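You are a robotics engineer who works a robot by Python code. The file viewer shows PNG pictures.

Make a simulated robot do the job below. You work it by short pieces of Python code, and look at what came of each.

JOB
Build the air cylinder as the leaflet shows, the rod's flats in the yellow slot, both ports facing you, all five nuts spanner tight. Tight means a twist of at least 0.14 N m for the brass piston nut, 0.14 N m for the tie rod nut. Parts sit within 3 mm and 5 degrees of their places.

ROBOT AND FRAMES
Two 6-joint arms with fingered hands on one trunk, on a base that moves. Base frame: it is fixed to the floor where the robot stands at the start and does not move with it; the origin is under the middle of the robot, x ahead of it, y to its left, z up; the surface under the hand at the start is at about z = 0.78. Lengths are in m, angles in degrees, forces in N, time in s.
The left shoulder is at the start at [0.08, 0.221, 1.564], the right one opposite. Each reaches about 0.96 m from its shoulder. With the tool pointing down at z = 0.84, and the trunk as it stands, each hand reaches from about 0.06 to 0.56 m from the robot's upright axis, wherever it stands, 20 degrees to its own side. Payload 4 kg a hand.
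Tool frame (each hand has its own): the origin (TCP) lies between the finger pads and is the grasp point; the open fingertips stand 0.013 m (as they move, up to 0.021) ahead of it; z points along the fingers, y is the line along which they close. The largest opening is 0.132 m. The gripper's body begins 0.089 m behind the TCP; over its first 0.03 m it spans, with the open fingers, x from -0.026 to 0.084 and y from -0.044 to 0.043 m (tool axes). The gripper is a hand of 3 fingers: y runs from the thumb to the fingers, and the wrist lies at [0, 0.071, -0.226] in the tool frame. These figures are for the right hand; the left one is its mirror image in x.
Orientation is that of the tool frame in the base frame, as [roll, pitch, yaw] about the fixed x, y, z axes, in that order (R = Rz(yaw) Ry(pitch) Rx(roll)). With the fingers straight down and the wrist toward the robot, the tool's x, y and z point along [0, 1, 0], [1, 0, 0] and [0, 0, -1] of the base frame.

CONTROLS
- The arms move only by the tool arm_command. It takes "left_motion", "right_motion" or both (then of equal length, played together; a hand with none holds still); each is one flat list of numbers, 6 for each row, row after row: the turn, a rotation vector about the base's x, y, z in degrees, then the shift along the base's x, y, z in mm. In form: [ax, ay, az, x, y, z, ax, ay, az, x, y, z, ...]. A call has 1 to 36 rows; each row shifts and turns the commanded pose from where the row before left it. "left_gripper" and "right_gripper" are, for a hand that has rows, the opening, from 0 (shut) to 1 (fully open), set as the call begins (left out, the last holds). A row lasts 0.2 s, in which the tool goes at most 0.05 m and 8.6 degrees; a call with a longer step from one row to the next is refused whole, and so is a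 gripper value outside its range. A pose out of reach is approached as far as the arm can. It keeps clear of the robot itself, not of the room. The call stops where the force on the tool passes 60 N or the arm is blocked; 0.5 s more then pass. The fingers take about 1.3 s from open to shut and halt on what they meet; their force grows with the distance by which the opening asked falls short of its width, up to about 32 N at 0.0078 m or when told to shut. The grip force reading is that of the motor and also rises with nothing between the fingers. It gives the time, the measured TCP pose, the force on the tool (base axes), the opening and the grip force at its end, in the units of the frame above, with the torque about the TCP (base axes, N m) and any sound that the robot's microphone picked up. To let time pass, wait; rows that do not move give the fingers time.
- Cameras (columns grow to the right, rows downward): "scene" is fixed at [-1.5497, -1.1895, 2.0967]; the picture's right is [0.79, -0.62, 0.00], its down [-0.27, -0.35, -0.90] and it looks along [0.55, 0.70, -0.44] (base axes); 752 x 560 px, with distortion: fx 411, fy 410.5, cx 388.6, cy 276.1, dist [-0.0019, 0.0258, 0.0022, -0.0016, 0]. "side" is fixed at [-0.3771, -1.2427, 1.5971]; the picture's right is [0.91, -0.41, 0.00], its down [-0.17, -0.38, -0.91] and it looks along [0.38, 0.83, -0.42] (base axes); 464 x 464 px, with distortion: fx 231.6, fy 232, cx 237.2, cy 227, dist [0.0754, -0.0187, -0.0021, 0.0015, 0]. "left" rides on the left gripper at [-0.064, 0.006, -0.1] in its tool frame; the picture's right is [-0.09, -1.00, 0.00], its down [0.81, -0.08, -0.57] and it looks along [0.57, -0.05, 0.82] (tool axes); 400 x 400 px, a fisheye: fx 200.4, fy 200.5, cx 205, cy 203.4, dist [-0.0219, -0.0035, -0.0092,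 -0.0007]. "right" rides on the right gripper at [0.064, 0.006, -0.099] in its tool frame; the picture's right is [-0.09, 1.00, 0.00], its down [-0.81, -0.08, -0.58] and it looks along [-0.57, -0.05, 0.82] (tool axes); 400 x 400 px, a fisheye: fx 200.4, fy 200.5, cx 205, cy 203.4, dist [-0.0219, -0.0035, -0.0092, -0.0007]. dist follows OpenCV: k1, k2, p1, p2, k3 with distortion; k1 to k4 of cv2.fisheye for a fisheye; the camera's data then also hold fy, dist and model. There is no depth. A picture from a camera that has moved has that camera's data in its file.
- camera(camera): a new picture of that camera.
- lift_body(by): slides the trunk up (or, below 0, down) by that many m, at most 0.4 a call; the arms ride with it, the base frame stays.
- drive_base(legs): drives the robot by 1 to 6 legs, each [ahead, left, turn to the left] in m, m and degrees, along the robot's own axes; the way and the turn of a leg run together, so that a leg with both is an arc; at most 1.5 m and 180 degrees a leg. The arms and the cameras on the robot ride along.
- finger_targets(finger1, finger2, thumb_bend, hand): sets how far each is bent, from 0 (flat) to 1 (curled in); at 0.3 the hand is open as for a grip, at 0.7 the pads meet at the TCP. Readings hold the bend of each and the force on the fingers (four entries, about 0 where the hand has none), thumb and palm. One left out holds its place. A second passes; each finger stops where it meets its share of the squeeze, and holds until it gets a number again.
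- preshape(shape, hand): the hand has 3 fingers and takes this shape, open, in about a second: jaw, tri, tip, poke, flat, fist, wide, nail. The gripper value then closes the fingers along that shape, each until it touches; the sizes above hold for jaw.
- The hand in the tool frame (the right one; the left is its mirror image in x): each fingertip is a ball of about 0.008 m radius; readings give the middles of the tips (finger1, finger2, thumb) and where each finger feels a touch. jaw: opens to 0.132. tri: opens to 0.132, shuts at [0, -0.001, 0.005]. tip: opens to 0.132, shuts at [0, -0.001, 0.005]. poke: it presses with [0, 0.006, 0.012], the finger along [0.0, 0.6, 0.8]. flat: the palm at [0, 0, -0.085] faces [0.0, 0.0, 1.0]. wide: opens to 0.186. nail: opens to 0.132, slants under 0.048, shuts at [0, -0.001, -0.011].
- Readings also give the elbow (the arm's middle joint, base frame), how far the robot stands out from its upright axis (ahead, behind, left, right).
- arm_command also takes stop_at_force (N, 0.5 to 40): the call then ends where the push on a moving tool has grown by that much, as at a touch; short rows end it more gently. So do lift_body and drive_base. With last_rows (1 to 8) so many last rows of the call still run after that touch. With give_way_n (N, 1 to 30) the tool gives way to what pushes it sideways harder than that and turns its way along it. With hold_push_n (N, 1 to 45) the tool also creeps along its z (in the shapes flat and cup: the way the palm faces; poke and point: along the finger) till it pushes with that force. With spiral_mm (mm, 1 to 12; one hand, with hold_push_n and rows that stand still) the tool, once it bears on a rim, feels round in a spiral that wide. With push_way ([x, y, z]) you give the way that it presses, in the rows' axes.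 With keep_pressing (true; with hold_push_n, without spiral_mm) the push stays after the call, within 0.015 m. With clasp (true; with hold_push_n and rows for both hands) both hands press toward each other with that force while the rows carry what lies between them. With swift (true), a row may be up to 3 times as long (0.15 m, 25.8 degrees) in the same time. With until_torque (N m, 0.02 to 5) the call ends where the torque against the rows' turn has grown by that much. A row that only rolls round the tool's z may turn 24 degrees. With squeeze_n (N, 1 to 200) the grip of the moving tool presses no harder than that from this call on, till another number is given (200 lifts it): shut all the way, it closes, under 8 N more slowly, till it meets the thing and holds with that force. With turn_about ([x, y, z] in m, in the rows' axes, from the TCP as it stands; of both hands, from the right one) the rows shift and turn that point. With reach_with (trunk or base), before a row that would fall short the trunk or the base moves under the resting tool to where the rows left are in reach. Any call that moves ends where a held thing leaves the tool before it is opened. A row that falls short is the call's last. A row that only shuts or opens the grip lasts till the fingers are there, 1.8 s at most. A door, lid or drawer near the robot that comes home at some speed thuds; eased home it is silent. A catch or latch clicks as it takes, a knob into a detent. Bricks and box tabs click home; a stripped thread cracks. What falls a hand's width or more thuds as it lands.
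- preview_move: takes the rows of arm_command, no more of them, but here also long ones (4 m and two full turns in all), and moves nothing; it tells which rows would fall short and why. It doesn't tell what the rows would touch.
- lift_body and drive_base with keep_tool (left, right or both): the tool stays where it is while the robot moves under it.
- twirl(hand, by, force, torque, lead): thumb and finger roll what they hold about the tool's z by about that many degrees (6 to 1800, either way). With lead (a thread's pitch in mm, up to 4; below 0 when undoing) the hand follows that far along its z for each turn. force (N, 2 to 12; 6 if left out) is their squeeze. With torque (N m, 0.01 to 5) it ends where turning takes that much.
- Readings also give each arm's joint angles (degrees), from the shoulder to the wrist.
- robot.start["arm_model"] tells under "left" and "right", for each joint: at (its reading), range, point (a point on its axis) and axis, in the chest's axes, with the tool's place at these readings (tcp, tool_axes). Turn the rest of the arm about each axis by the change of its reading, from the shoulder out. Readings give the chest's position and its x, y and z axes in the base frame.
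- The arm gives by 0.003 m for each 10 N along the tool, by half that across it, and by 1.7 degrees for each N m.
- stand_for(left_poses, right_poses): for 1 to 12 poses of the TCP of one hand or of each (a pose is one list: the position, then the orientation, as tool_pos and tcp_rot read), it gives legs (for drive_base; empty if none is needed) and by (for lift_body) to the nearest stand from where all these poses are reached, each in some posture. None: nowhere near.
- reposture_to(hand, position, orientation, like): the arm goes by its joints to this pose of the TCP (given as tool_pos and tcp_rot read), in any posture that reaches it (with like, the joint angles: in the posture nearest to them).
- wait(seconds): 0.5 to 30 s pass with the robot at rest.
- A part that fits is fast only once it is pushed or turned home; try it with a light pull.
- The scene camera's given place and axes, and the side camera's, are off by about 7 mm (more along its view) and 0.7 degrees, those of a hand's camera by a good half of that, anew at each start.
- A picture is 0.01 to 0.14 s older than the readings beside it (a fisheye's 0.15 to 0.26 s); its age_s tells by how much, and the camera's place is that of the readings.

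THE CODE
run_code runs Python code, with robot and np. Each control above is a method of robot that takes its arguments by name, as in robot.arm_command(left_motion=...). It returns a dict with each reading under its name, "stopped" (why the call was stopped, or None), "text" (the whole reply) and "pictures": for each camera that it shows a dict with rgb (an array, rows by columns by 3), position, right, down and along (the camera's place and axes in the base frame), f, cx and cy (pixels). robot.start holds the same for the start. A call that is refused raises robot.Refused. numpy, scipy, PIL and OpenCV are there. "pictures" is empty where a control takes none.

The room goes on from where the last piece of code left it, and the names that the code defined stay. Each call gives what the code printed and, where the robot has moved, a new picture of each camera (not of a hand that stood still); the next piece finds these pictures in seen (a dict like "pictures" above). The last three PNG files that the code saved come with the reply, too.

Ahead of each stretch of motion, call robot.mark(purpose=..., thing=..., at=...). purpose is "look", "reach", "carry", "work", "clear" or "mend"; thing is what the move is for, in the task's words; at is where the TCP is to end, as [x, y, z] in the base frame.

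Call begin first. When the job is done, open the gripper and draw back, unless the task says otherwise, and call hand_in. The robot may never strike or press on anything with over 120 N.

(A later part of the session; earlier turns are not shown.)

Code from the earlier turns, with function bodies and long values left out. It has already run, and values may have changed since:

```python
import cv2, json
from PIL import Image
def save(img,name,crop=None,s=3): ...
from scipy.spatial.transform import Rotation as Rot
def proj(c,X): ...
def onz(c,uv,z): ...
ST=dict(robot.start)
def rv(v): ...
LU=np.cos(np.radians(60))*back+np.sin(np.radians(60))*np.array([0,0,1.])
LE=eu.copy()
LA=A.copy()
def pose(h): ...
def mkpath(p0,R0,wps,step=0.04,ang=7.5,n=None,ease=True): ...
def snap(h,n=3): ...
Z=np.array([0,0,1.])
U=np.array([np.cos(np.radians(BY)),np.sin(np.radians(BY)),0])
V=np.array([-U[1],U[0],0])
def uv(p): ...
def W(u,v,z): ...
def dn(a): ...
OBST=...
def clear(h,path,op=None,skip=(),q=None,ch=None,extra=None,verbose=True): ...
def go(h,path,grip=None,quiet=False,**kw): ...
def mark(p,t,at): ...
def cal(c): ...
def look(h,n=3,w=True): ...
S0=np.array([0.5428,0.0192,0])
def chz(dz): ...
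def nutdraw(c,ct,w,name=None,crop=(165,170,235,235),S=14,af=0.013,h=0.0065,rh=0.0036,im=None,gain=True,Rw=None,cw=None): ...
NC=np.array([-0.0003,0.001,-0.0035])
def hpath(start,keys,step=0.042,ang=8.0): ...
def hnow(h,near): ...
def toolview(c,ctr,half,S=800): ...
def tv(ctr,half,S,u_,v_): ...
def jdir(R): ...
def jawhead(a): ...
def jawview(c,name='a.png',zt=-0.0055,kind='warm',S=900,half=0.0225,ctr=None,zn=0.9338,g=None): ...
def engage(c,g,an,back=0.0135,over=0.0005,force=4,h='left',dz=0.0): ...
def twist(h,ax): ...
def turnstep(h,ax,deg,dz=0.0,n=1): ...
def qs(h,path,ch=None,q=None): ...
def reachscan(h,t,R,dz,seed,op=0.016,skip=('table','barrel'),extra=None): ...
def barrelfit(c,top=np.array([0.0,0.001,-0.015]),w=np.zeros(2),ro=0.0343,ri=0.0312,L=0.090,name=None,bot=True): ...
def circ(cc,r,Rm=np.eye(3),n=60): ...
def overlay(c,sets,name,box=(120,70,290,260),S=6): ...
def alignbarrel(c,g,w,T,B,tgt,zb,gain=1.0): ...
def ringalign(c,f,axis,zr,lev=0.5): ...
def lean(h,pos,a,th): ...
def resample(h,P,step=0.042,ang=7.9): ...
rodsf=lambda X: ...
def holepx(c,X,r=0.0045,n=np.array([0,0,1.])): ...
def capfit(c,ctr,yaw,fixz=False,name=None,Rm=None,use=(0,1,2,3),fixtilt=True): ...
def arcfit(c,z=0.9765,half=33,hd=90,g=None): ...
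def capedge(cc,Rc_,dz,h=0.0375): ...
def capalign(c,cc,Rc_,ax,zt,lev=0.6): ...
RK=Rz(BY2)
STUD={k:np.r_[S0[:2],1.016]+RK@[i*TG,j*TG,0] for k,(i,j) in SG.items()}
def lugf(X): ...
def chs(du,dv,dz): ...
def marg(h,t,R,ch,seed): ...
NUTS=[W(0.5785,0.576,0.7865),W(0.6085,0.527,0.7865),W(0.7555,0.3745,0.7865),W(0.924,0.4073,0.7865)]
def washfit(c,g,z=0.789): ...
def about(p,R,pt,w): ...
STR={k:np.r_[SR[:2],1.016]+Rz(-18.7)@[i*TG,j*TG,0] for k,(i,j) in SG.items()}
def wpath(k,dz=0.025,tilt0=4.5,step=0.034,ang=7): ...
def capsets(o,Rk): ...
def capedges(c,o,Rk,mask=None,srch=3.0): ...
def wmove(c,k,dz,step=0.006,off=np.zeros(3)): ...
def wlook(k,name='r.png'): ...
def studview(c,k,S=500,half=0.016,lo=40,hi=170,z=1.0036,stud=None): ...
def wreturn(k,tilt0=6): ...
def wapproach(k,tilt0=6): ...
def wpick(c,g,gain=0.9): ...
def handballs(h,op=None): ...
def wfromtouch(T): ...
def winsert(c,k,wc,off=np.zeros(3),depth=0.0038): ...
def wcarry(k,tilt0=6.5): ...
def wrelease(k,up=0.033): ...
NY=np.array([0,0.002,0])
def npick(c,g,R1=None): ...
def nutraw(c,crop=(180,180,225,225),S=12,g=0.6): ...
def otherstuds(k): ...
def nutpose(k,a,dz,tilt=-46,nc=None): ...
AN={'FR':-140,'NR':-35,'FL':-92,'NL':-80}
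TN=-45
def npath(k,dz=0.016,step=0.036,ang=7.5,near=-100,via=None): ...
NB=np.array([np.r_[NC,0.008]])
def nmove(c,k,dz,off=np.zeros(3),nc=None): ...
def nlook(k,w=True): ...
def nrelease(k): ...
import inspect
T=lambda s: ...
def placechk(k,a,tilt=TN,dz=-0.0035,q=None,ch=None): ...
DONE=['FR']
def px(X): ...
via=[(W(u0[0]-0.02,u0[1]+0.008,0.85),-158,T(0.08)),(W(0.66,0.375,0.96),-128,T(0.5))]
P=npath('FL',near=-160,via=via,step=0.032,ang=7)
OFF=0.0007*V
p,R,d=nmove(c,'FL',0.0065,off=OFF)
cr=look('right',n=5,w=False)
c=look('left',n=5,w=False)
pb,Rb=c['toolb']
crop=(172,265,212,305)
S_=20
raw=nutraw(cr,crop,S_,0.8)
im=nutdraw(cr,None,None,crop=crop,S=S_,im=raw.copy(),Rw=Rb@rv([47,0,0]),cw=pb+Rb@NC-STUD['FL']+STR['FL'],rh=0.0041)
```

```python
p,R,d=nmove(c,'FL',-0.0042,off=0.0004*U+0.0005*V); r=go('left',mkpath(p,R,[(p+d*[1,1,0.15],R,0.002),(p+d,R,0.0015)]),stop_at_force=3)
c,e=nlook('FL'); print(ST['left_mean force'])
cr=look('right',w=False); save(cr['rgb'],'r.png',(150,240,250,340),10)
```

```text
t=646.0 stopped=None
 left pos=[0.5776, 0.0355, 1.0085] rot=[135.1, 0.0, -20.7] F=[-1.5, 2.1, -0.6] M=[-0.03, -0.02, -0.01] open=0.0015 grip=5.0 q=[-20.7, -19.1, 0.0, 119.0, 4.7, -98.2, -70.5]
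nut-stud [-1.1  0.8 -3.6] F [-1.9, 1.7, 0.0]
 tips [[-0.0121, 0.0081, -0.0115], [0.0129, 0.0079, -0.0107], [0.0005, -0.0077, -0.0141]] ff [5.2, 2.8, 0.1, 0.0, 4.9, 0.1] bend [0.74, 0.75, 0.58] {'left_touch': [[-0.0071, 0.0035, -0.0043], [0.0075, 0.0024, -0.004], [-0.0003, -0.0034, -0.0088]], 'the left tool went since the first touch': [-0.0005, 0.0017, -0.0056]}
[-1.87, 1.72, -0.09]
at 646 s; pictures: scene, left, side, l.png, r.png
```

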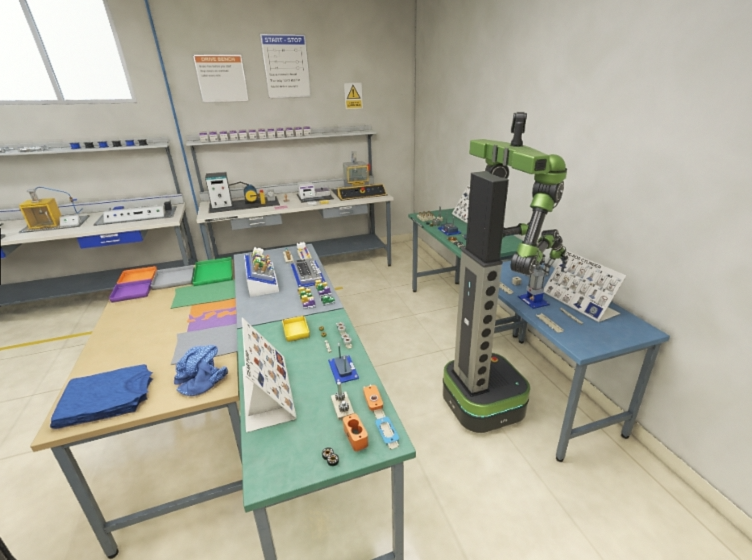

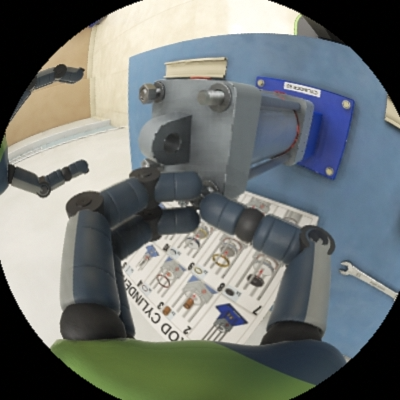

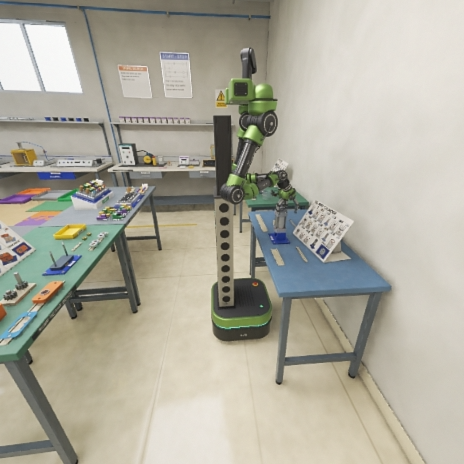

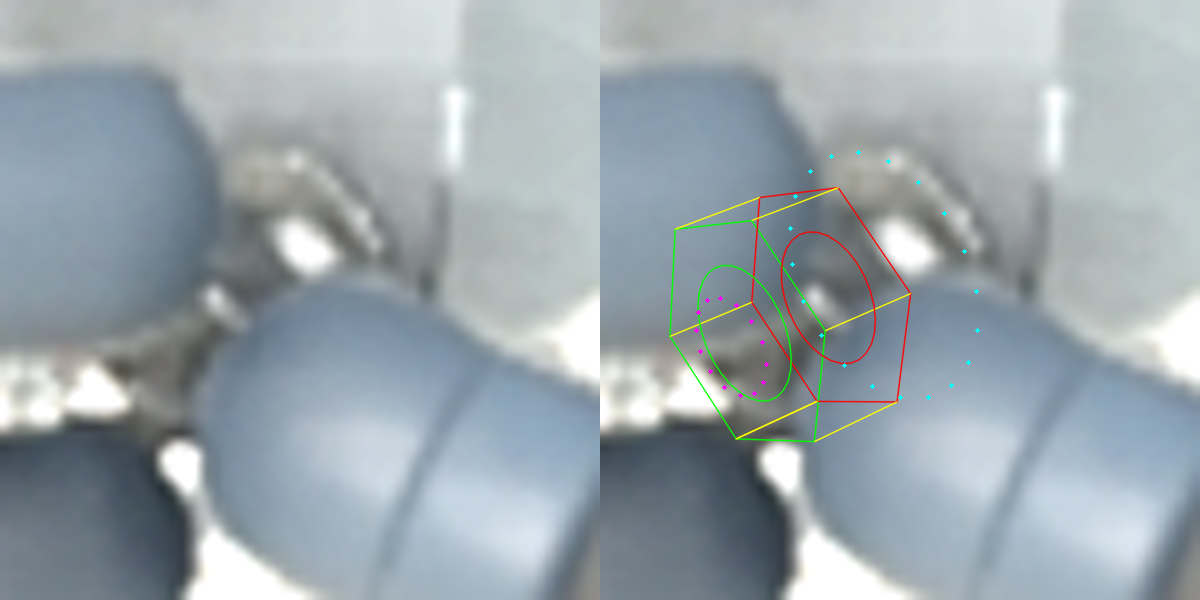

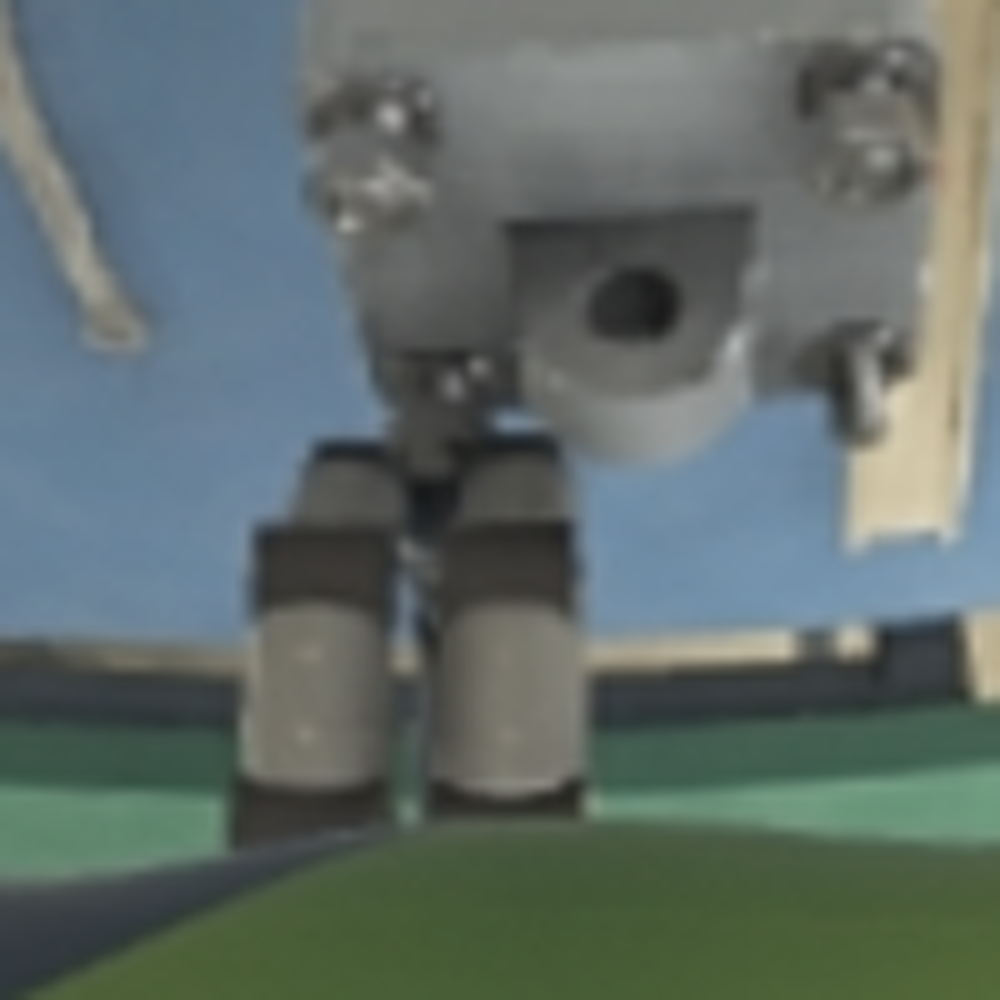

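```python
c,cr=nrelease('FL'); DONE.append('FL'); save(cr['rgb'],'r.png',(150,240,250,340),10)
for dz in (-0.16,-0.18,-0.20,-0.22,-0.25):
    for a in (-92,-104.5,-115,-125):
        tt=NUTS[3]-dn(a)@NY; tt[2]=0.7755
        s=reachscan('left',tt,dn(a),dz,[0,40,0,40,-60,-70,-100],skip=('table',))
        if s: print(dz,a,s)
for du,dz in ((0.05,-0.1),(0.1,-0.05),(0.1,-0.1),(0.15,0),(0.15,-0.05)):
    tt=NUTS[3]-dn(-104.5)@NY; tt[2]=0.7755
    print(du,dz,marg('left',tt,dn(-104.5),chs(du,0,dz),[0,40,0,40,-60,-70,-100])[0])
print({k:v for k,v in ST.items() if 'stands' in k or 'trunk' in k or 'robot' in k})
```

```text
t=648.5 stopped=None
 left pos=[0.5817, 0.0446, 1.0424] rot=[135.1, 0.0, -20.7] F=[0.2, 0.8, -0.5] M=[-0.01, -0.01, 0.0] open=0.0122 grip=0.3 q=[-18.8, -19.0, 0.0, 124.6, 4.8, -104.1, -71.9]
 tips [[-0.0121, 0.0138, -0.0113], [0.0125, 0.0144, -0.0111], [0.0, -0.0161, -0.0119]] ff [0.0, 0.1, 0.0, 0.1, 0.0, 0.0] bend [0.72, 0.72, 0.52] {'left_touch': [[-0.0071, 0.0035, -0.0043], [0.0075, 0.0024, -0.004], [-0.0003, -0.0034, -0.0088]], 'the left tool went since the first touch': [-0.0005, 0.0017, -0.0056]}
-0.16 -125 (array([ -6,  45,   0,  22, -44, -55, -96]), {'wall': 0.001, 'leaflet': 0.013})
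-0.18 -115 (array([ -7,  46,   0,  25, -43, -64, -91]), {'wall': 0.001, 'leaflet': 0.01})
-0.18 -125 (array([  -6,   41,    0,   34,  -40,  -60, -103]), {'wall': 0.001, 'leaflet': 0.012})
-0.2 -104.5 (array([ -7,  48,   0,  25, -42, -72, -84]), {'wall': 0.001, 'leaflet': 0.011})
-0.2 -115 (array([ -7,  42,   0,  35, -41, -69, -96]), {'wall': 0.001, 'leaflet': 0.009})
-0.2 -125 (array([  -6,   38,    0,   42,  -39,  -65, -106]), {'wall': 0.001, 'leaflet': 0.013})
-0.22 -92 (array([ -7,  52,   0,  19, -41, -79, -74]), {'wall': -0.01, 'leaflet': 0.01})
-0.22 -104.5 (array([ -7,  44,   0,  35, -41, -77, -89]), {'wall': 0.001, 'leaflet': 0.01})
-0.22 -115 (array([ -7,  40,   0,  42, -40, -73, -99]), {'wall': 0.001, 'leaflet': 0.011})
-0.22 -125 (array([  -6,   37,    0,   48,  -37,  -68, -109]), {'wall': 0.001, 'leaflet': 0.014})
-0.25 -92 (array([ -7,  46,   0,  36, -40, -87, -81]), {'wall': -0.01, 'leaflet': 0.007})
-0.25 -104.5 (array([ -7,  42,   0,  44, -40, -82, -93]), {'wall': 0.001, 'leaflet': 0.012})
-0.25 -115 (array([  -7,   39,    0,   50,  -39,  -78, -103]), {'wall': 0.001, 'leaflet': 0.013})
-0.25 -125 (array([  -6,   36,    0,   55,  -36,  -73, -113]), {'wall': 0.001, 'leaflet': 0.016})
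0.05 -0.1 -99
0.1 -0.05 -99
0.1 -0.1 41
0.15 0 -99
0.15 -0.05 41
{'trunk travel left (down, up)': [-0.817, 0.023], 'robot x, y, heading': [0.2743, 0.1181, -18.8], 'stands out': [0.371, 0.29, 0.313, 0.391]}
at 649 s; pictures: scene, left, side, l.png, r.png
```

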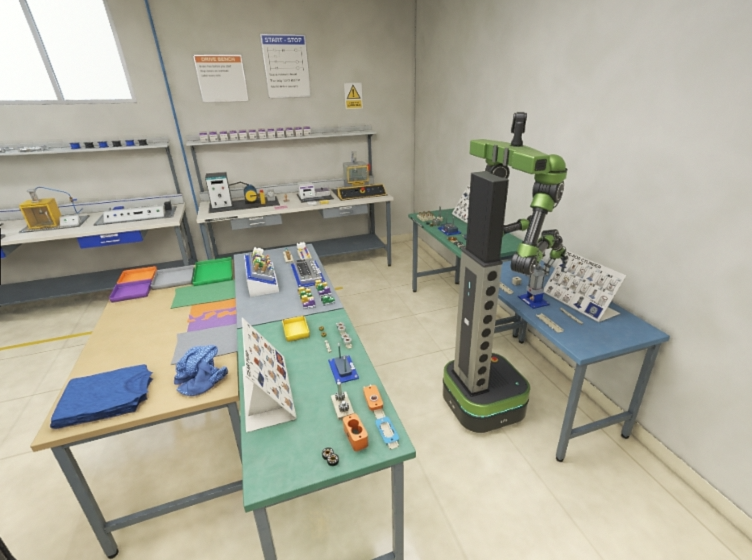

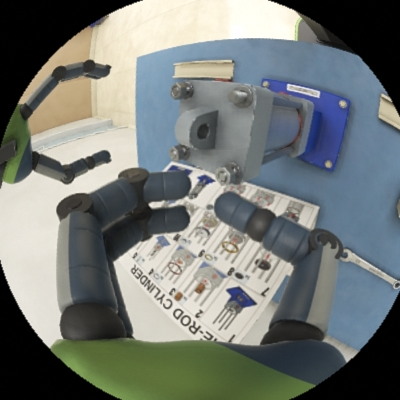

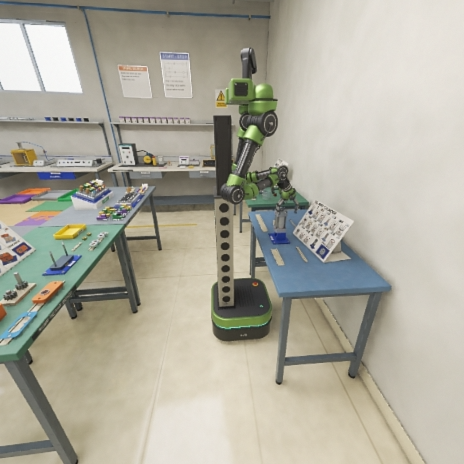

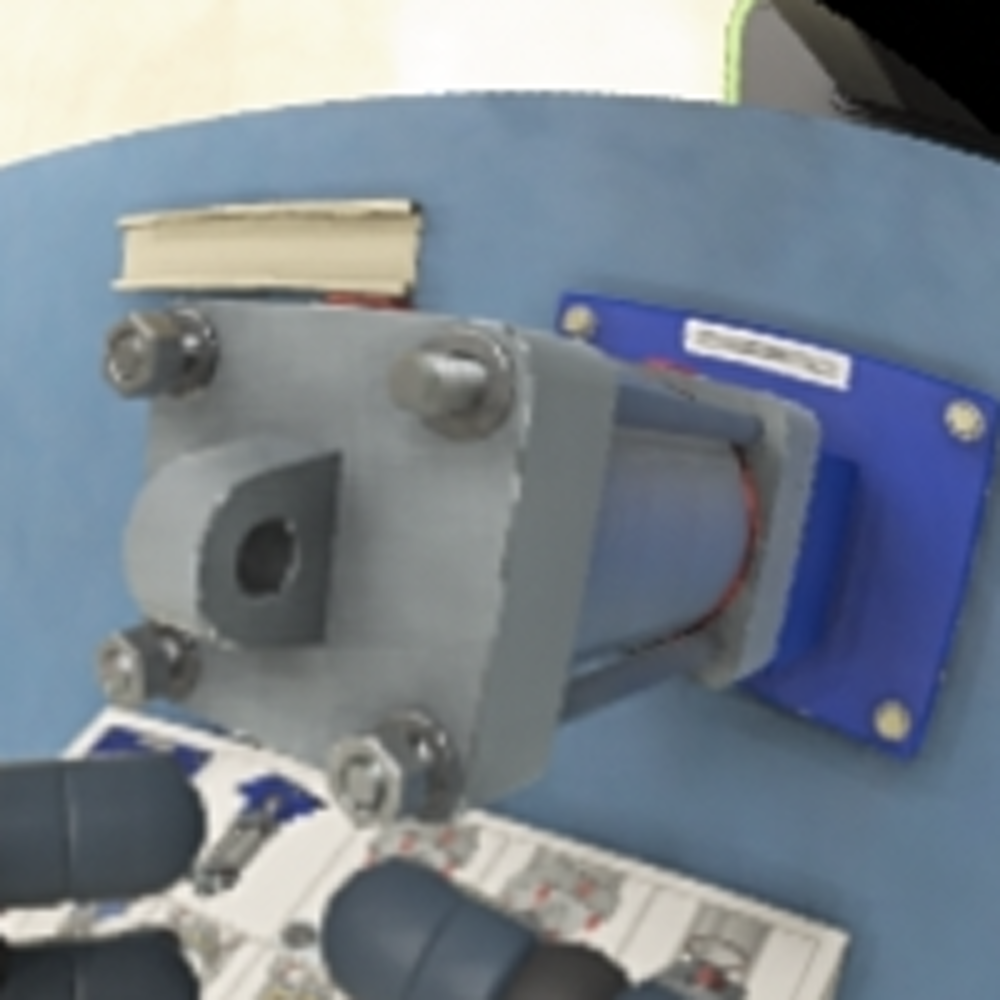

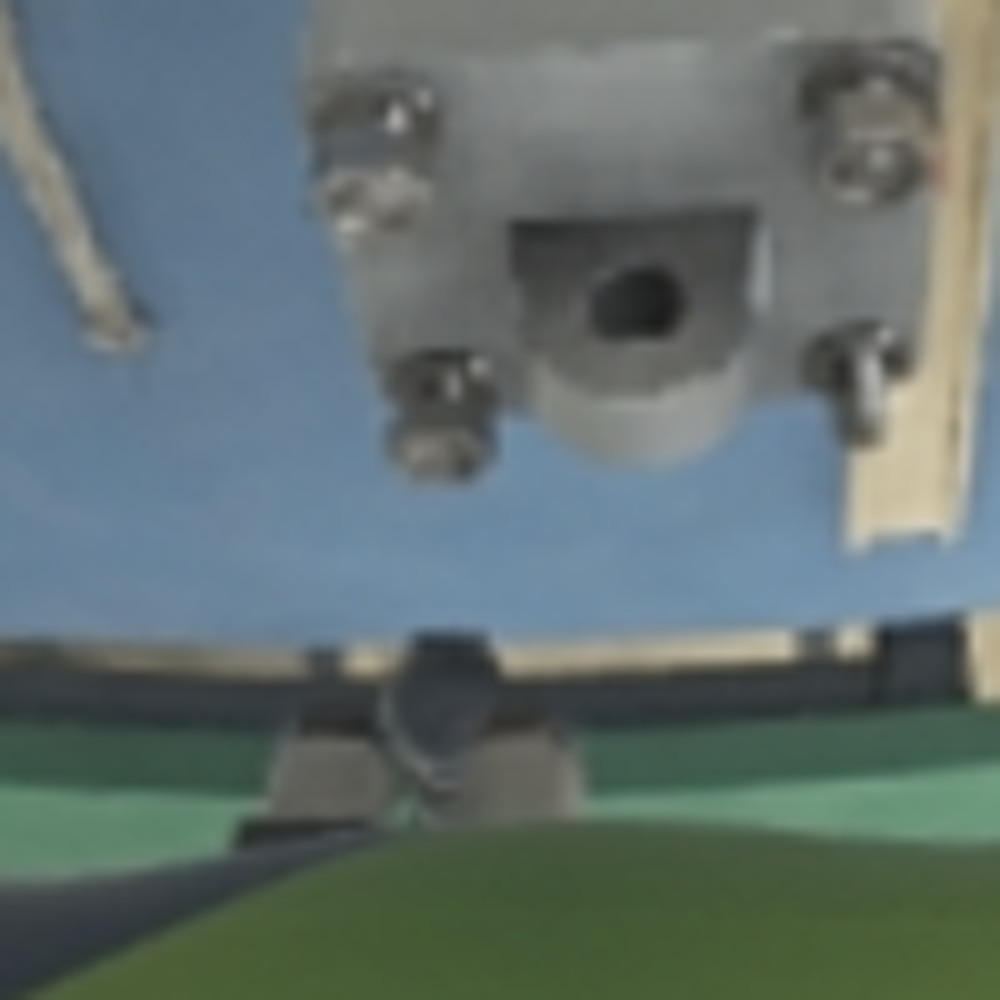

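```python
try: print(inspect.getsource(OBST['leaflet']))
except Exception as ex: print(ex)
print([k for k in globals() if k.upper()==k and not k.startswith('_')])
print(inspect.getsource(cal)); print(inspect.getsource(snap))
cs=snap('scene',4); cd=snap('side',4)
save(cs['rgb'],'a.png',(470,210,750,480),4); save(cd['rgb'],'l.png',(220,150,464,464),4); save(cr['rgb'],'r.png',None,3)
```

```text
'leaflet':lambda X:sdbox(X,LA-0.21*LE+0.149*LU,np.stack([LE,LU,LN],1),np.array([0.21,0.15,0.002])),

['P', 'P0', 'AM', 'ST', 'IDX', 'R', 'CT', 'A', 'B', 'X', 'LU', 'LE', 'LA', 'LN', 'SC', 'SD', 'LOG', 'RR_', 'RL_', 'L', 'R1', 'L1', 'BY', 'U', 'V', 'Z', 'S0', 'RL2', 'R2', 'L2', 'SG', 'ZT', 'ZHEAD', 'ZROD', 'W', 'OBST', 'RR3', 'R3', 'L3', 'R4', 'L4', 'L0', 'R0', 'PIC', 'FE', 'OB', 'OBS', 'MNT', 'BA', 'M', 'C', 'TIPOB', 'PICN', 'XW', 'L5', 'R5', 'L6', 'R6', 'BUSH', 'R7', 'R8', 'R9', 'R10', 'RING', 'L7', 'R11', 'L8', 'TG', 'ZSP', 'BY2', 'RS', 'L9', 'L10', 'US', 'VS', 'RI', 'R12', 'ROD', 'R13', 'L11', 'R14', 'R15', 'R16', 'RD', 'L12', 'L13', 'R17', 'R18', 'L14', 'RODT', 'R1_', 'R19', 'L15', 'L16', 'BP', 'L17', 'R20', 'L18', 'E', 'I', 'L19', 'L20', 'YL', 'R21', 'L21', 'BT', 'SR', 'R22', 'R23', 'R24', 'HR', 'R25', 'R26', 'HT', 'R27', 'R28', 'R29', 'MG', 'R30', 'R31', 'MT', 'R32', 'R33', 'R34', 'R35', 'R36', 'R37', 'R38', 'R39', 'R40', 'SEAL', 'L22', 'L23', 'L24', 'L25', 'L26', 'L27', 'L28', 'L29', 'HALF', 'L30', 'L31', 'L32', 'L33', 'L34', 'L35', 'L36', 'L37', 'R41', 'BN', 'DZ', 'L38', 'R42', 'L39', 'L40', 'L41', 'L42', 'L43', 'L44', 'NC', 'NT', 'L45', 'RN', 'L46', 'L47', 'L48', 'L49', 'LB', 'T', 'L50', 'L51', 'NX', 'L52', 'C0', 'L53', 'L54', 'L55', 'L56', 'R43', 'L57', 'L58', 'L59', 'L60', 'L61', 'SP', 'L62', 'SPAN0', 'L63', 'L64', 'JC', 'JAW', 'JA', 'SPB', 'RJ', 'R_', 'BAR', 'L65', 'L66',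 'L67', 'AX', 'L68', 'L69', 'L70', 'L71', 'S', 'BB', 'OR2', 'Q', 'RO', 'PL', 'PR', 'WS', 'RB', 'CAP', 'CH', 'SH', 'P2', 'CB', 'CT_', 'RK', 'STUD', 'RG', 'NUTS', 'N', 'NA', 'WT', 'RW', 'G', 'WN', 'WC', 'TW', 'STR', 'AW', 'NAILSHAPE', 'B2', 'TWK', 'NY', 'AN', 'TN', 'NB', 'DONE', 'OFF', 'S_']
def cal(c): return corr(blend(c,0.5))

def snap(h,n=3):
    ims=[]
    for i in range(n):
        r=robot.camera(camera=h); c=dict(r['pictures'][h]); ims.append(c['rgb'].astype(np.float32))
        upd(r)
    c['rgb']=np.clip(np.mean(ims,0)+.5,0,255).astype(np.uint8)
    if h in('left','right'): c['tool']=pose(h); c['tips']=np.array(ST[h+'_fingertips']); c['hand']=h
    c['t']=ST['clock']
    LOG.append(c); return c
at 649 s; pictures: a.png, l.png, r.png
```

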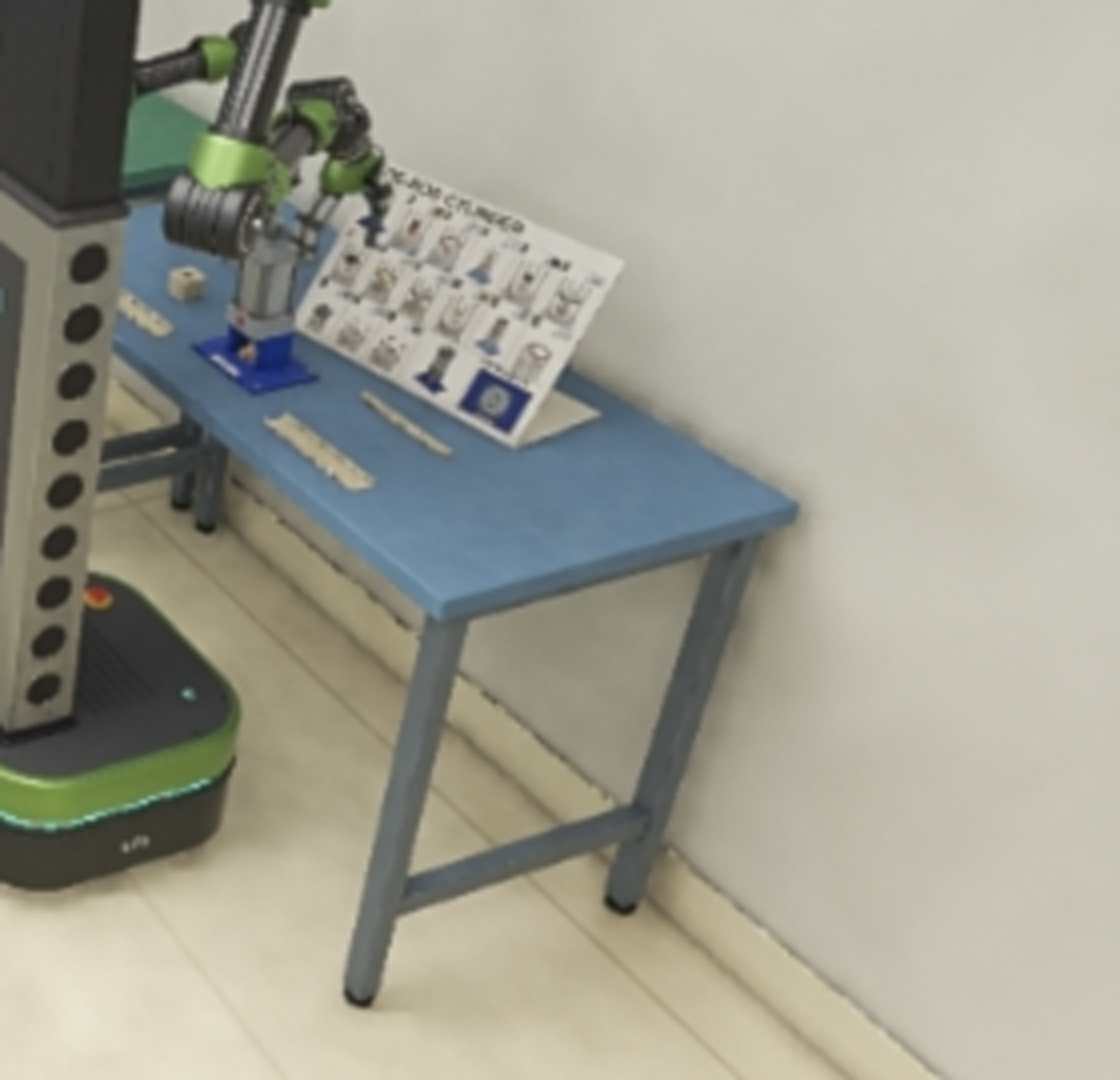

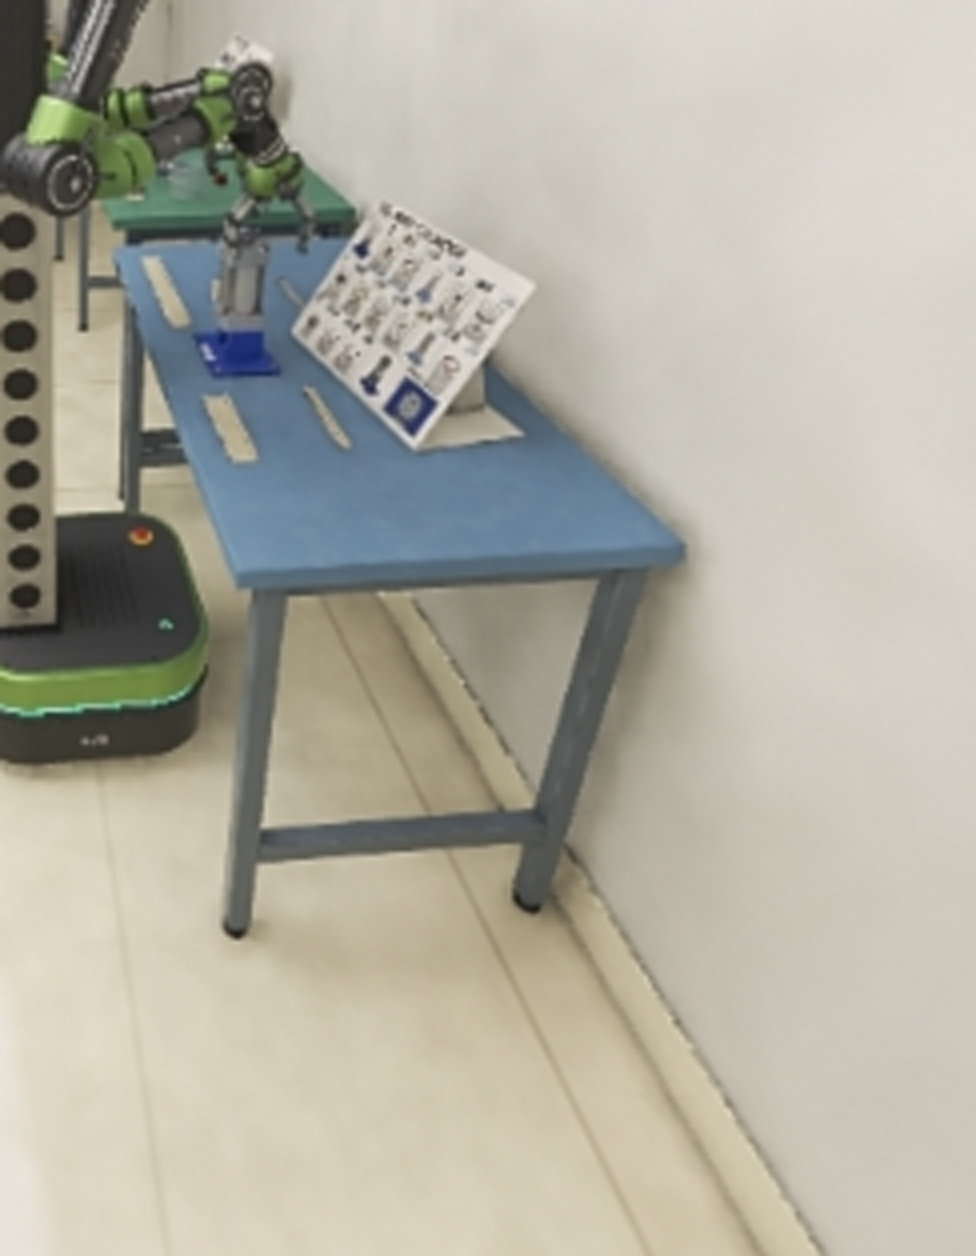

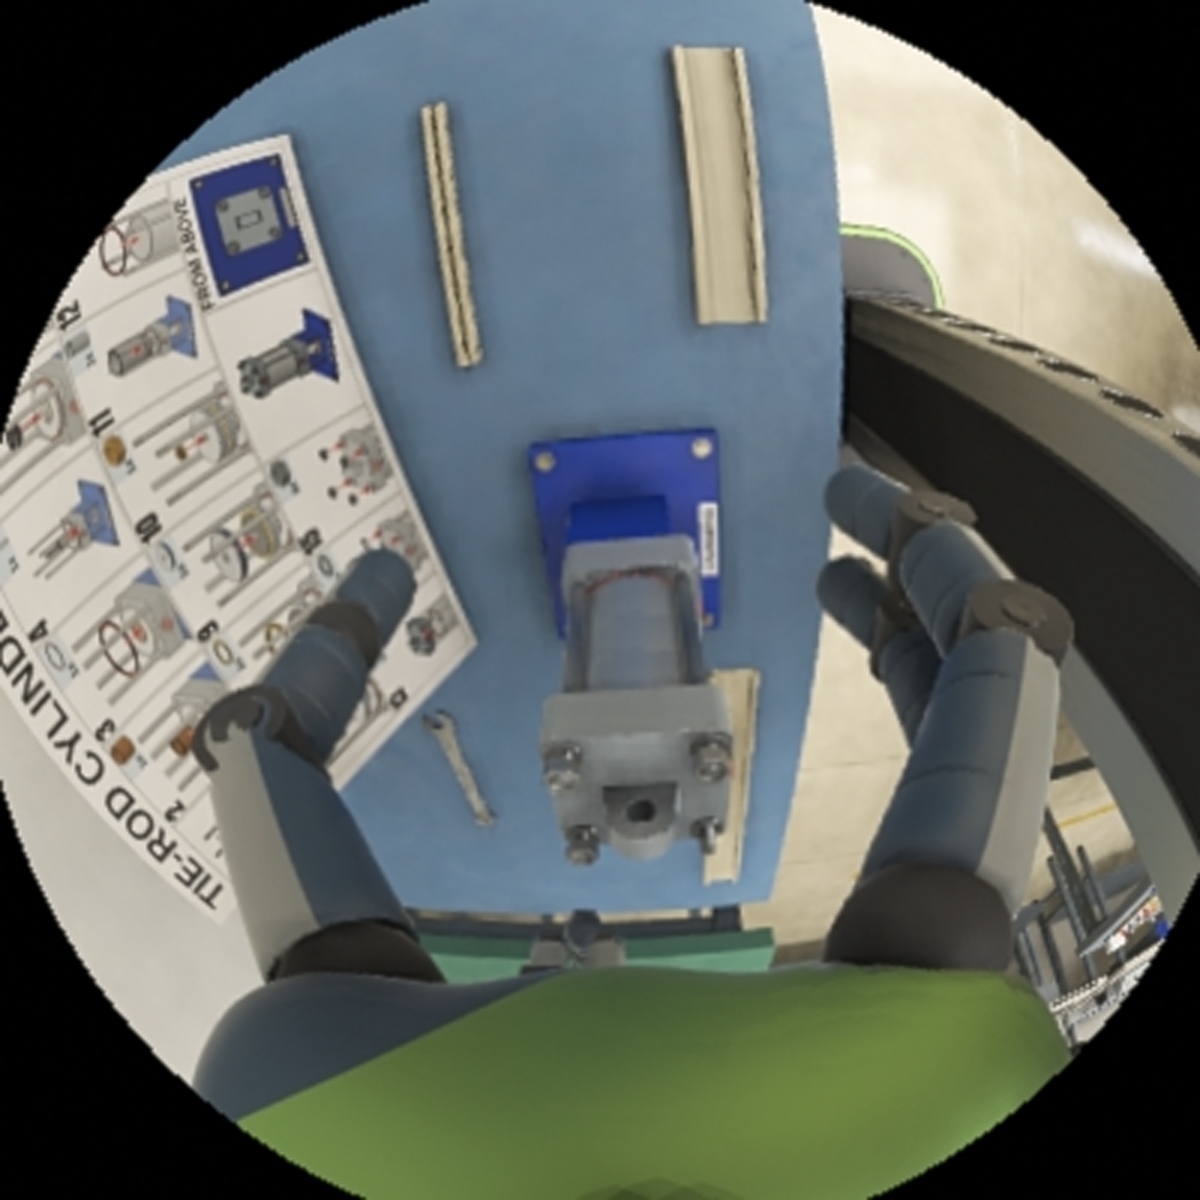

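```python
def pz(cam,x,y,x0,y0,S,z): return np.round(uv(np.ravel(onz(cam,(x+.5)/S-.5+x0,(y+.5)/S-.5+y0,z))),3)
try:
    for nm,x,y,z in (('far corner',685,545,0.78),('near corner',238,575,0.78),('near foot',235,930,0.005),('far foot',527,905,0.005),('skirt bot',590,965,0),('skirt bot',660,1075,0),('skirt bot',760,1240,0),('skirt bot',470,770,0)):
        print('side',nm,pz(cd,x,y,220,150,4,z))
    for nm,x,y,z in (('far corner',798,503,0.78),('near corner',442,603,0.78),('near foot',360,997,0.005),('far foot',621,905,0.005),('skirt bot',700,950,0),('skirt bot',800,1045,0),('skirt bot',500,775,0),('skirt bot',330,620,0)):
        print('scene',nm,pz(cs,x,y,470,210,4,z))
except Exception as ex: print('err',ex)
LC=np.array([LA-a*LE+b*LU for a,b in ((0,0),(0,0.299),(0.42,0.299),(0.42,0))]); print([np.round(uv(x),3) for x in LC])
E_=np.vstack([np.linspace(LC[i],LC[(i+1)%4],25) for i in range(4)])
overlay(c,[(E_,(255,0,0))],'l.png',(100,150,400,400),4); overlay(cr,[(E_,(255,0,0))],'r.png',(0,30,200,330),4)
```

```text
err onz() takes 3 positional arguments but 4 were given
[array([ 0.697, -0.142,  0.782]), array([ 0.845, -0.121,  1.041]), array([0.785, 0.295, 1.041]), array([0.637, 0.274, 0.782])]
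at 649 s; pictures: l.png, r.png
```

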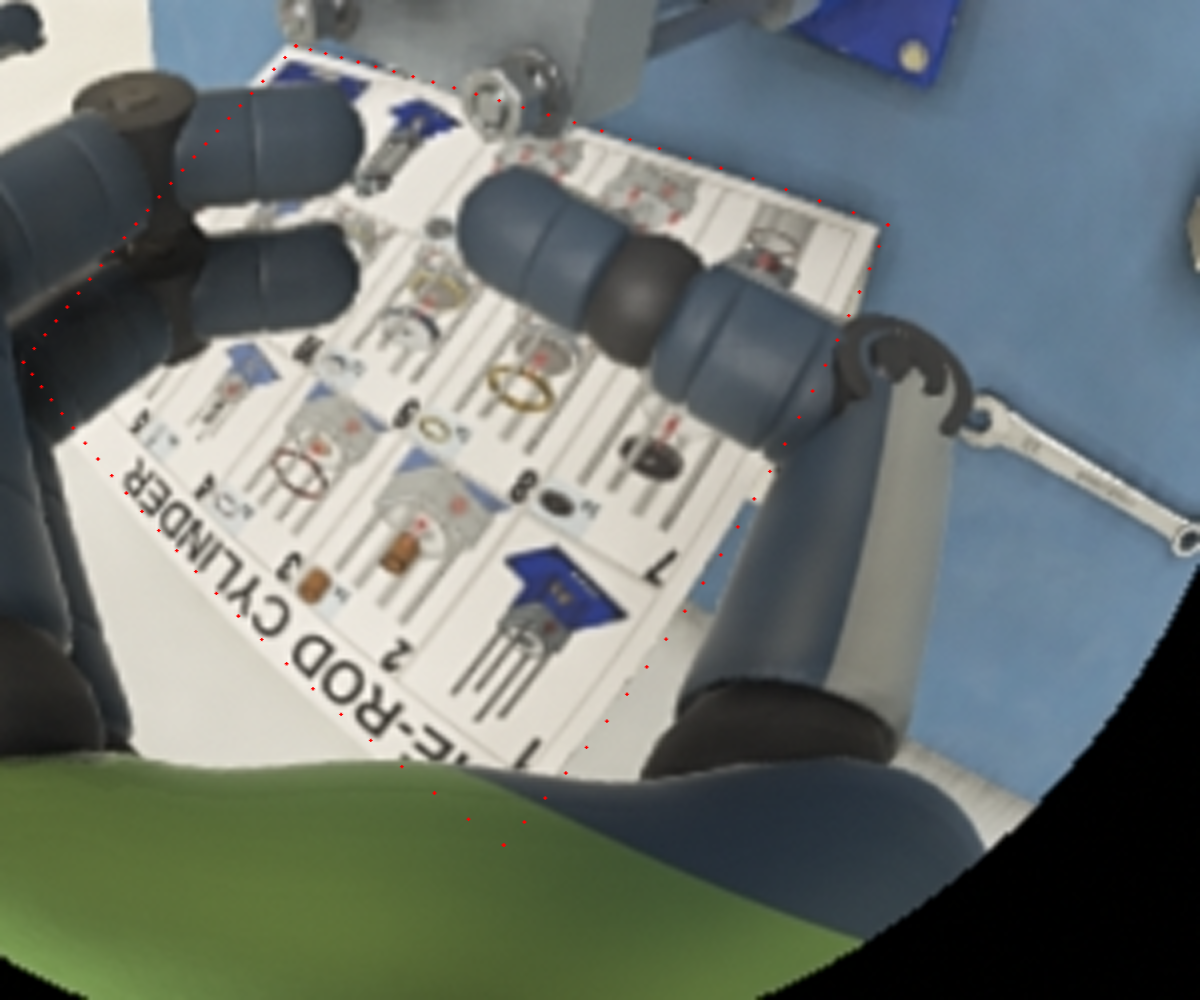

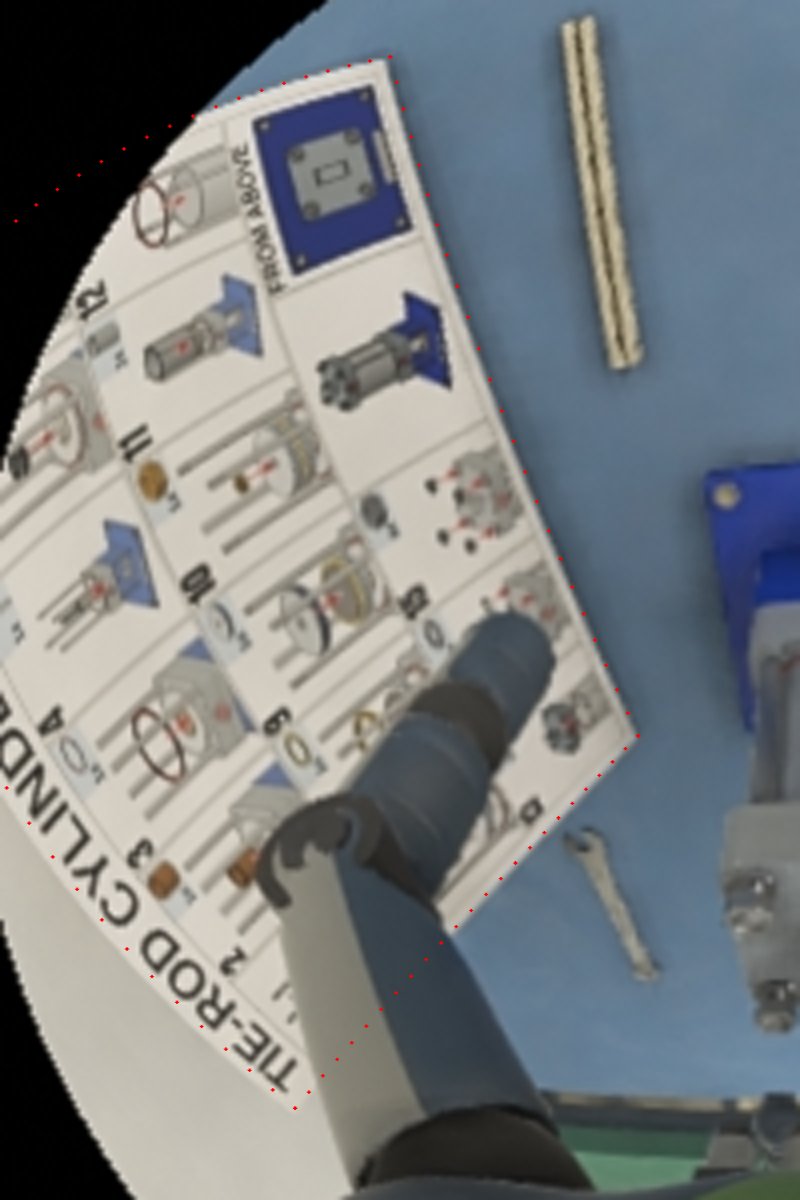

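```python
def pz(cam,x,y,x0,y0,S,z): return np.round(uv(onz(cam,np.array([(x+.5)/S-.5+x0,(y+.5)/S-.5+y0]),z)),3)
for nm,x,y,z in (('far corner',685,545,0.78),('near corner',238,575,0.78),('near foot',235,930,0.005),('far foot',527,905,0.005),('skirt bot',590,965,0),('skirt bot',660,1075,0),('skirt bot',760,1240,0),('skirt bot',470,770,0),('skirt top',680,1020,0.1),('skirt top',570,850,0.1)):
    print('side',nm,pz(cd,x,y,220,150,4,z))
for nm,x,y,z in (('far corner',798,503,0.78),('near corner',442,603,0.78),('near foot',360,997,0.005),('far foot',621,905,0.005),('skirt bot',700,950,0),('skirt bot',800,1045,0),('skirt bot',500,775,0),('skirt bot',330,620,0),('skirt top',845,995,0.1),('skirt top',560,755,0.1)):
    print('scene',nm,pz(cs,x,y,470,210,4,z))
def leanR(a,thU,thV=0):
    "fingers lean toward +U by thU and toward -V by thV"
    return Rot.from_rotvec(np.radians(thU)*np.cross(-Z,U)+np.radians(thV)*np.cross(-Z,-V)).as_matrix()@dn(a)
for dz in (-0.18,-0.2,-0.22):
    for a in (-104.5,-112,-120):
        for thU,thV in ((0,0),(4,0),(4,2),(6,2)):
            Rr=leanR(a,thU,thV); tt=NUTS[3]-Rr@NY; tt[2]=0.7765
            s=reachscan('left',tt,Rr,dz,[0,40,0,40,-60,-70,-100],skip=('table',))
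            if s: print(dz,a,thU,thV,s,np.round(np.degrees(Rot.from_matrix(dn(a).T@Rr).as_rotvec()),1))
```

```text
side far corner [ 0.955 -0.366  0.78 ]
side near corner [ 0.352 -0.375  0.78 ]
side near foot [ 0.412 -0.333  0.005]
side far foot [ 0.912 -0.333  0.005]
side skirt bot [ 0.961 -0.426  0.   ]
side skirt bot [ 0.969 -0.573  0.   ]
side skirt bot [ 0.973 -0.75   0.   ]
side skirt bot [ 0.949 -0.075  0.   ]
side skirt top [ 0.984 -0.558  0.1  ]
side skirt top [ 0.981 -0.309  0.1  ]
scene far corner [ 1.03  -0.336  0.78 ]
scene near corner [ 0.399 -0.354  0.78 ]
scene near foot [ 0.467 -0.326  0.005]
scene far foot [ 0.982 -0.318  0.005]
scene skirt bot [ 1.031 -0.422  0.   ]
scene skirt bot [ 1.022 -0.594  0.   ]
scene skirt bot [ 1.023 -0.024  0.   ]
scene skirt bot [1.027 0.428 0.   ]
scene skirt top [ 1.058 -0.603  0.1  ]
scene skirt top [ 1.055 -0.096  0.1  ]
-0.18 -104.5 4 0 (array([ -7,  44,   0,  28, -44, -69, -80]), {'wall': 0.012, 'leaflet': 0.005}) [1.  3.9 0. ]
-0.18 -104.5 4 2 (array([ -7,  43,   0,  30, -41, -69, -82]), {'wall': 0.012, 'leaflet': 0.011}) [-0.9  4.4 -0. ]
-0.18 -104.5 6 2 (array([ -7,  40,   0,  35, -41, -69, -82]), {'wall': 0.017, 'leaflet': 0.01}) [-0.4  6.3  0. ]
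-0.18 -112 0 0 (array([ -7,  48,   0,  21, -43, -64, -87]), {'wall': 0.001, 'leaflet': 0.011}) [0. 0. 0.]
-0.18 -112 4 0 (array([ -7,  40,   0,  35, -43, -66, -88]), {'wall': 0.011, 'leaflet': 0.006}) [1.5 3.7 0. ]
-0.18 -112 4 2 (array([ -6,  40,   0,  36, -41, -66, -90]), {'wall': 0.011, 'leaflet': 0.013}) [-0.4  4.5  0. ]
-0.18 -112 6 2 (array([ -7,  37,   0,  40, -41, -66, -90]), {'wall': 0.016, 'leaflet': 0.013}) [ 0.4  6.3 -0. ]
-0.18 -120 0 0 (array([ -7,  43,   0,  31, -42, -63, -97]), {'wall': 0.001, 'leaflet': 0.01}) [0. 0. 0.]
-0.18 -120 4 0 (array([ -7,  37,   0,  40, -42, -63, -97]), {'wall': 0.01, 'leaflet': 0.01}) [ 2.   3.5 -0. ]
-0.18 -120 4 2 (array([ -6,  37,   0,  41, -40, -62, -98]), {'wall': 0.01, 'leaflet': 0.017}) [ 0.3  4.5 -0. ]
-0.18 -120 6 2 (array([ -6,  35,   0,  44, -40, -62, -97]), {'wall': 0.011, 'leaflet': 0.017}) [1.3 6.2 0. ]
-0.2 -104.5 0 0 (array([ -7,  47,   0,  25, -42, -72, -84]), {'wall': 0.001, 'leaflet': 0.011}) [0. 0. 0.]
-0.2 -104.5 4 0 (array([ -7,  41,   0,  37, -42, -74, -85]), {'wall': 0.012, 'leaflet': 0.005}) [1.  3.9 0. ]
-0.2 -104.5 4 2 (array([ -7,  40,   0,  39, -40, -73, -86]), {'wall': 0.012, 'leaflet': 0.012}) [-0.9  4.4 -0. ]
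-0.2 -104.5 6 2 (array([ -7,  38,   0,  43, -40, -73, -86]), {'wall': 0.017, 'leaflet': 0.011}) [-0.4  6.3  0. ]
-0.2 -112 0 0 (array([ -7,  43,   0,  33, -41, -70, -93]), {'wall': 0.001, 'leaflet': 0.009}) [0. 0. 0.]
-0.2 -112 4 0 (array([ -7,  38,   0,  42, -42, -70, -92]), {'wall': 0.011, 'leaflet': 0.007}) [1.5 3.7 0. ]
-0.2 -112 4 2 (array([ -6,  38,   0,  43, -40, -70, -94]), {'wall': 0.011, 'leaflet': 0.014}) [-0.4  4.5  0. ]
-0.2 -112 6 2 (array([ -7,  36,   0,  47, -40, -69, -93]), {'wall': 0.016, 'leaflet': 0.014}) [ 0.4  6.3 -0. ]
-0.2 -120 0 0 (array([  -7,   40,    0,   39,  -40,  -67, -101]), {'wall': 0.001, 'leaflet': 0.011}) [0. 0. 0.]
-0.2 -120 4 0 (array([  -7,   36,    0,   46,  -41,  -66, -100]), {'wall': 0.01, 'leaflet': 0.011}) [ 2.   3.5 -0. ]
-0.2 -120 4 2 (array([  -6,   35,    0,   47,  -38,  -66, -101]), {'wall': 0.01, 'leaflet': 0.017}) [ 0.3  4.5 -0. ]
-0.2 -120 6 2 (array([  -6,   33,    0,   50,  -39,  -65, -101]), {'wall': 0.011, 'leaflet': 0.018}) [1.3 6.2 0. ]
-0.22 -104.5 0 0 (array([ -7,  44,   0,  35, -41, -77, -89]), {'wall': 0.001, 'leaflet': 0.01}) [0. 0. 0.]
-0.22 -104.5 4 0 (array([ -7,  39,   0,  44, -41, -77, -88]), {'wall': 0.012, 'leaflet': 0.007}) [1.  3.9 0. ]
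-0.22 -104.5 4 2 (array([ -7,  39,   0,  45, -39, -77, -89]), {'wall': 0.012, 'leaflet': 0.013}) [-0.9  4.4 -0. ]
-0.22 -104.5 6 2 (array([ -7,  37,   0,  48, -40, -76, -89]), {'wall': 0.017, 'leaflet': 0.012}) [-0.4  6.3  0. ]
-0.22 -112 0 0 (array([ -7,  41,   0,  41, -40, -74, -96]), {'wall': 0.001, 'leaflet': 0.01}) [0. 0. 0.]
-0.22 -112 4 0 (array([ -7,  37,   0,  48, -41, -74, -95]), {'wall': 0.011, 'leaflet': 0.008}) [1.5 3.7 0. ]
-0.22 -112 4 2 (array([ -6,  36,   0,  49, -39, -73, -96]), {'wall': 0.011, 'leaflet': 0.015}) [-0.4  4.5  0. ]
-0.22 -112 6 2 (array([ -7,  35,   0,  52, -39, -73, -96]), {'wall': 0.016, 'leaflet': 0.015}) [ 0.4  6.3 -0. ]
-0.22 -120 0 0 (array([  -7,   38,    0,   46,  -39,  -71, -104]), {'wall': 0.001, 'leaflet': 0.012}) [0. 0. 0.]
-0.22 -120 4 0 (array([  -7,   35,    0,   52,  -40,  -69, -103]), {'wall': 0.01, 'leaflet': 0.012}) [ 2.   3.5 -0. ]
-0.22 -120 4 2 (array([  -6,   34,    0,   52,  -37,  -69, -104]), {'wall': 0.01, 'leaflet': 0.018}) [ 0.3  4.5 -0. ]
-0.22 -120 6 2 (array([  -6,   33,    0,   55,  -38,  -68, -103]), {'wall': 0.011, 'leaflet': 0.019}) [1.3 6.2 0. ]
at 649 s; pictures: none, as the robot has not moved
```

```python
AF=-112; RF=leanR(AF,3.6,2); wF=np.degrees(Rot.from_matrix(dn(AF).T@RF).as_rotvec()); print(wF)
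p,R=pose('left'); a0=hnow('left',-92); u0=uv(p)
tF=NUTS[3]-RF@NY; t1=tF-0.022*U+0.008*V; t1[2]=0.835+0.19
keys=[(W(0.57,0.30,1.05),a0-2,T(0.85)),(W(0.72,0.405,1.04),-102,np.array(T(0.35))+0.6*wF),(t1-0.03*U+0.002*V,AF+1,wF),(t1,AF,wF)]
P=hpath((p,a0,T(1)),keys,step=0.036,ang=7)
res,q1=clear('left',P,op=0.015); print(np.round(qs('left',P)).astype(int))
for dz in (-0.05,-0.1,-0.15,-0.19):
    print(dz,clear('left',[(t1+dz*Z,RF)],op=0.015,ch=chz(dz),q=q1,verbose=False)[0]['leaflet'],{k:v for k,v in clear('right',[(pose('right')[0]+dz*Z,pose('right')[1])],ch=chz(dz),skip=('right hand',),verbose=False)[0].items() if v[0]<0.08})
print(ST['right_elbow'],uv(ST['right_elbow']),uv(ST['left_elbow']))
```

```text
[-0.5058  4.0871  0.    ]
left 13 rows; ikerr 0.0 jump 10 margin 5 [  -6   31    0   63  -37  -80 -103] {'wall': (0.032, 12), 'cage': (0.05, 0), 'cap': (0.057, 0)}
[[ -13  -17    0  124    3 -107  -79    0]
 [  -8  -15    0  124   -1 -109  -86    0]
 [  -5  -11    0  122   -5 -110  -91    0]
 [  -3   -8    0  119   -9 -110  -96    0]
 [  -2   -4    0  116  -13 -109 -100    0]
 [  -2    0    0  112  -17 -107 -103    0]
 [  -2    4    0  107  -21 -104 -105    0]
 [  -3    8    0  101  -25 -101 -106    0]
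 [  -4   12    0   95  -29  -97 -106    0]
 [  -5   16    0   88  -33  -93 -105    0]
 [  -6   20    0   81  -36  -88 -105    0]
 [  -6   25    0   73  -37  -84 -104    0]
 [  -6   31    0   63  -37  -80 -103    0]]
-0.05 (0.102, 0) {}
-0.1 (0.08, 0) {'cap': (0.077, 0)}
-0.15 (0.043, 0) {'cage': (0.062, 0), 'barrel': (0.078, 0), 'cap': (0.06, 0)}
-0.19 (0.024, 0) {'table': (0.062, 0), 'cage': (0.056, 0), 'barrel': (0.06, 0), 'cap': (0.051, 0)}
[0.0908, -0.156, 1.2373] [ 0.136  -0.1187  1.2373] [0.2177 0.4457 1.1978]
at 649 s; pictures: none, as the robot has not moved
```

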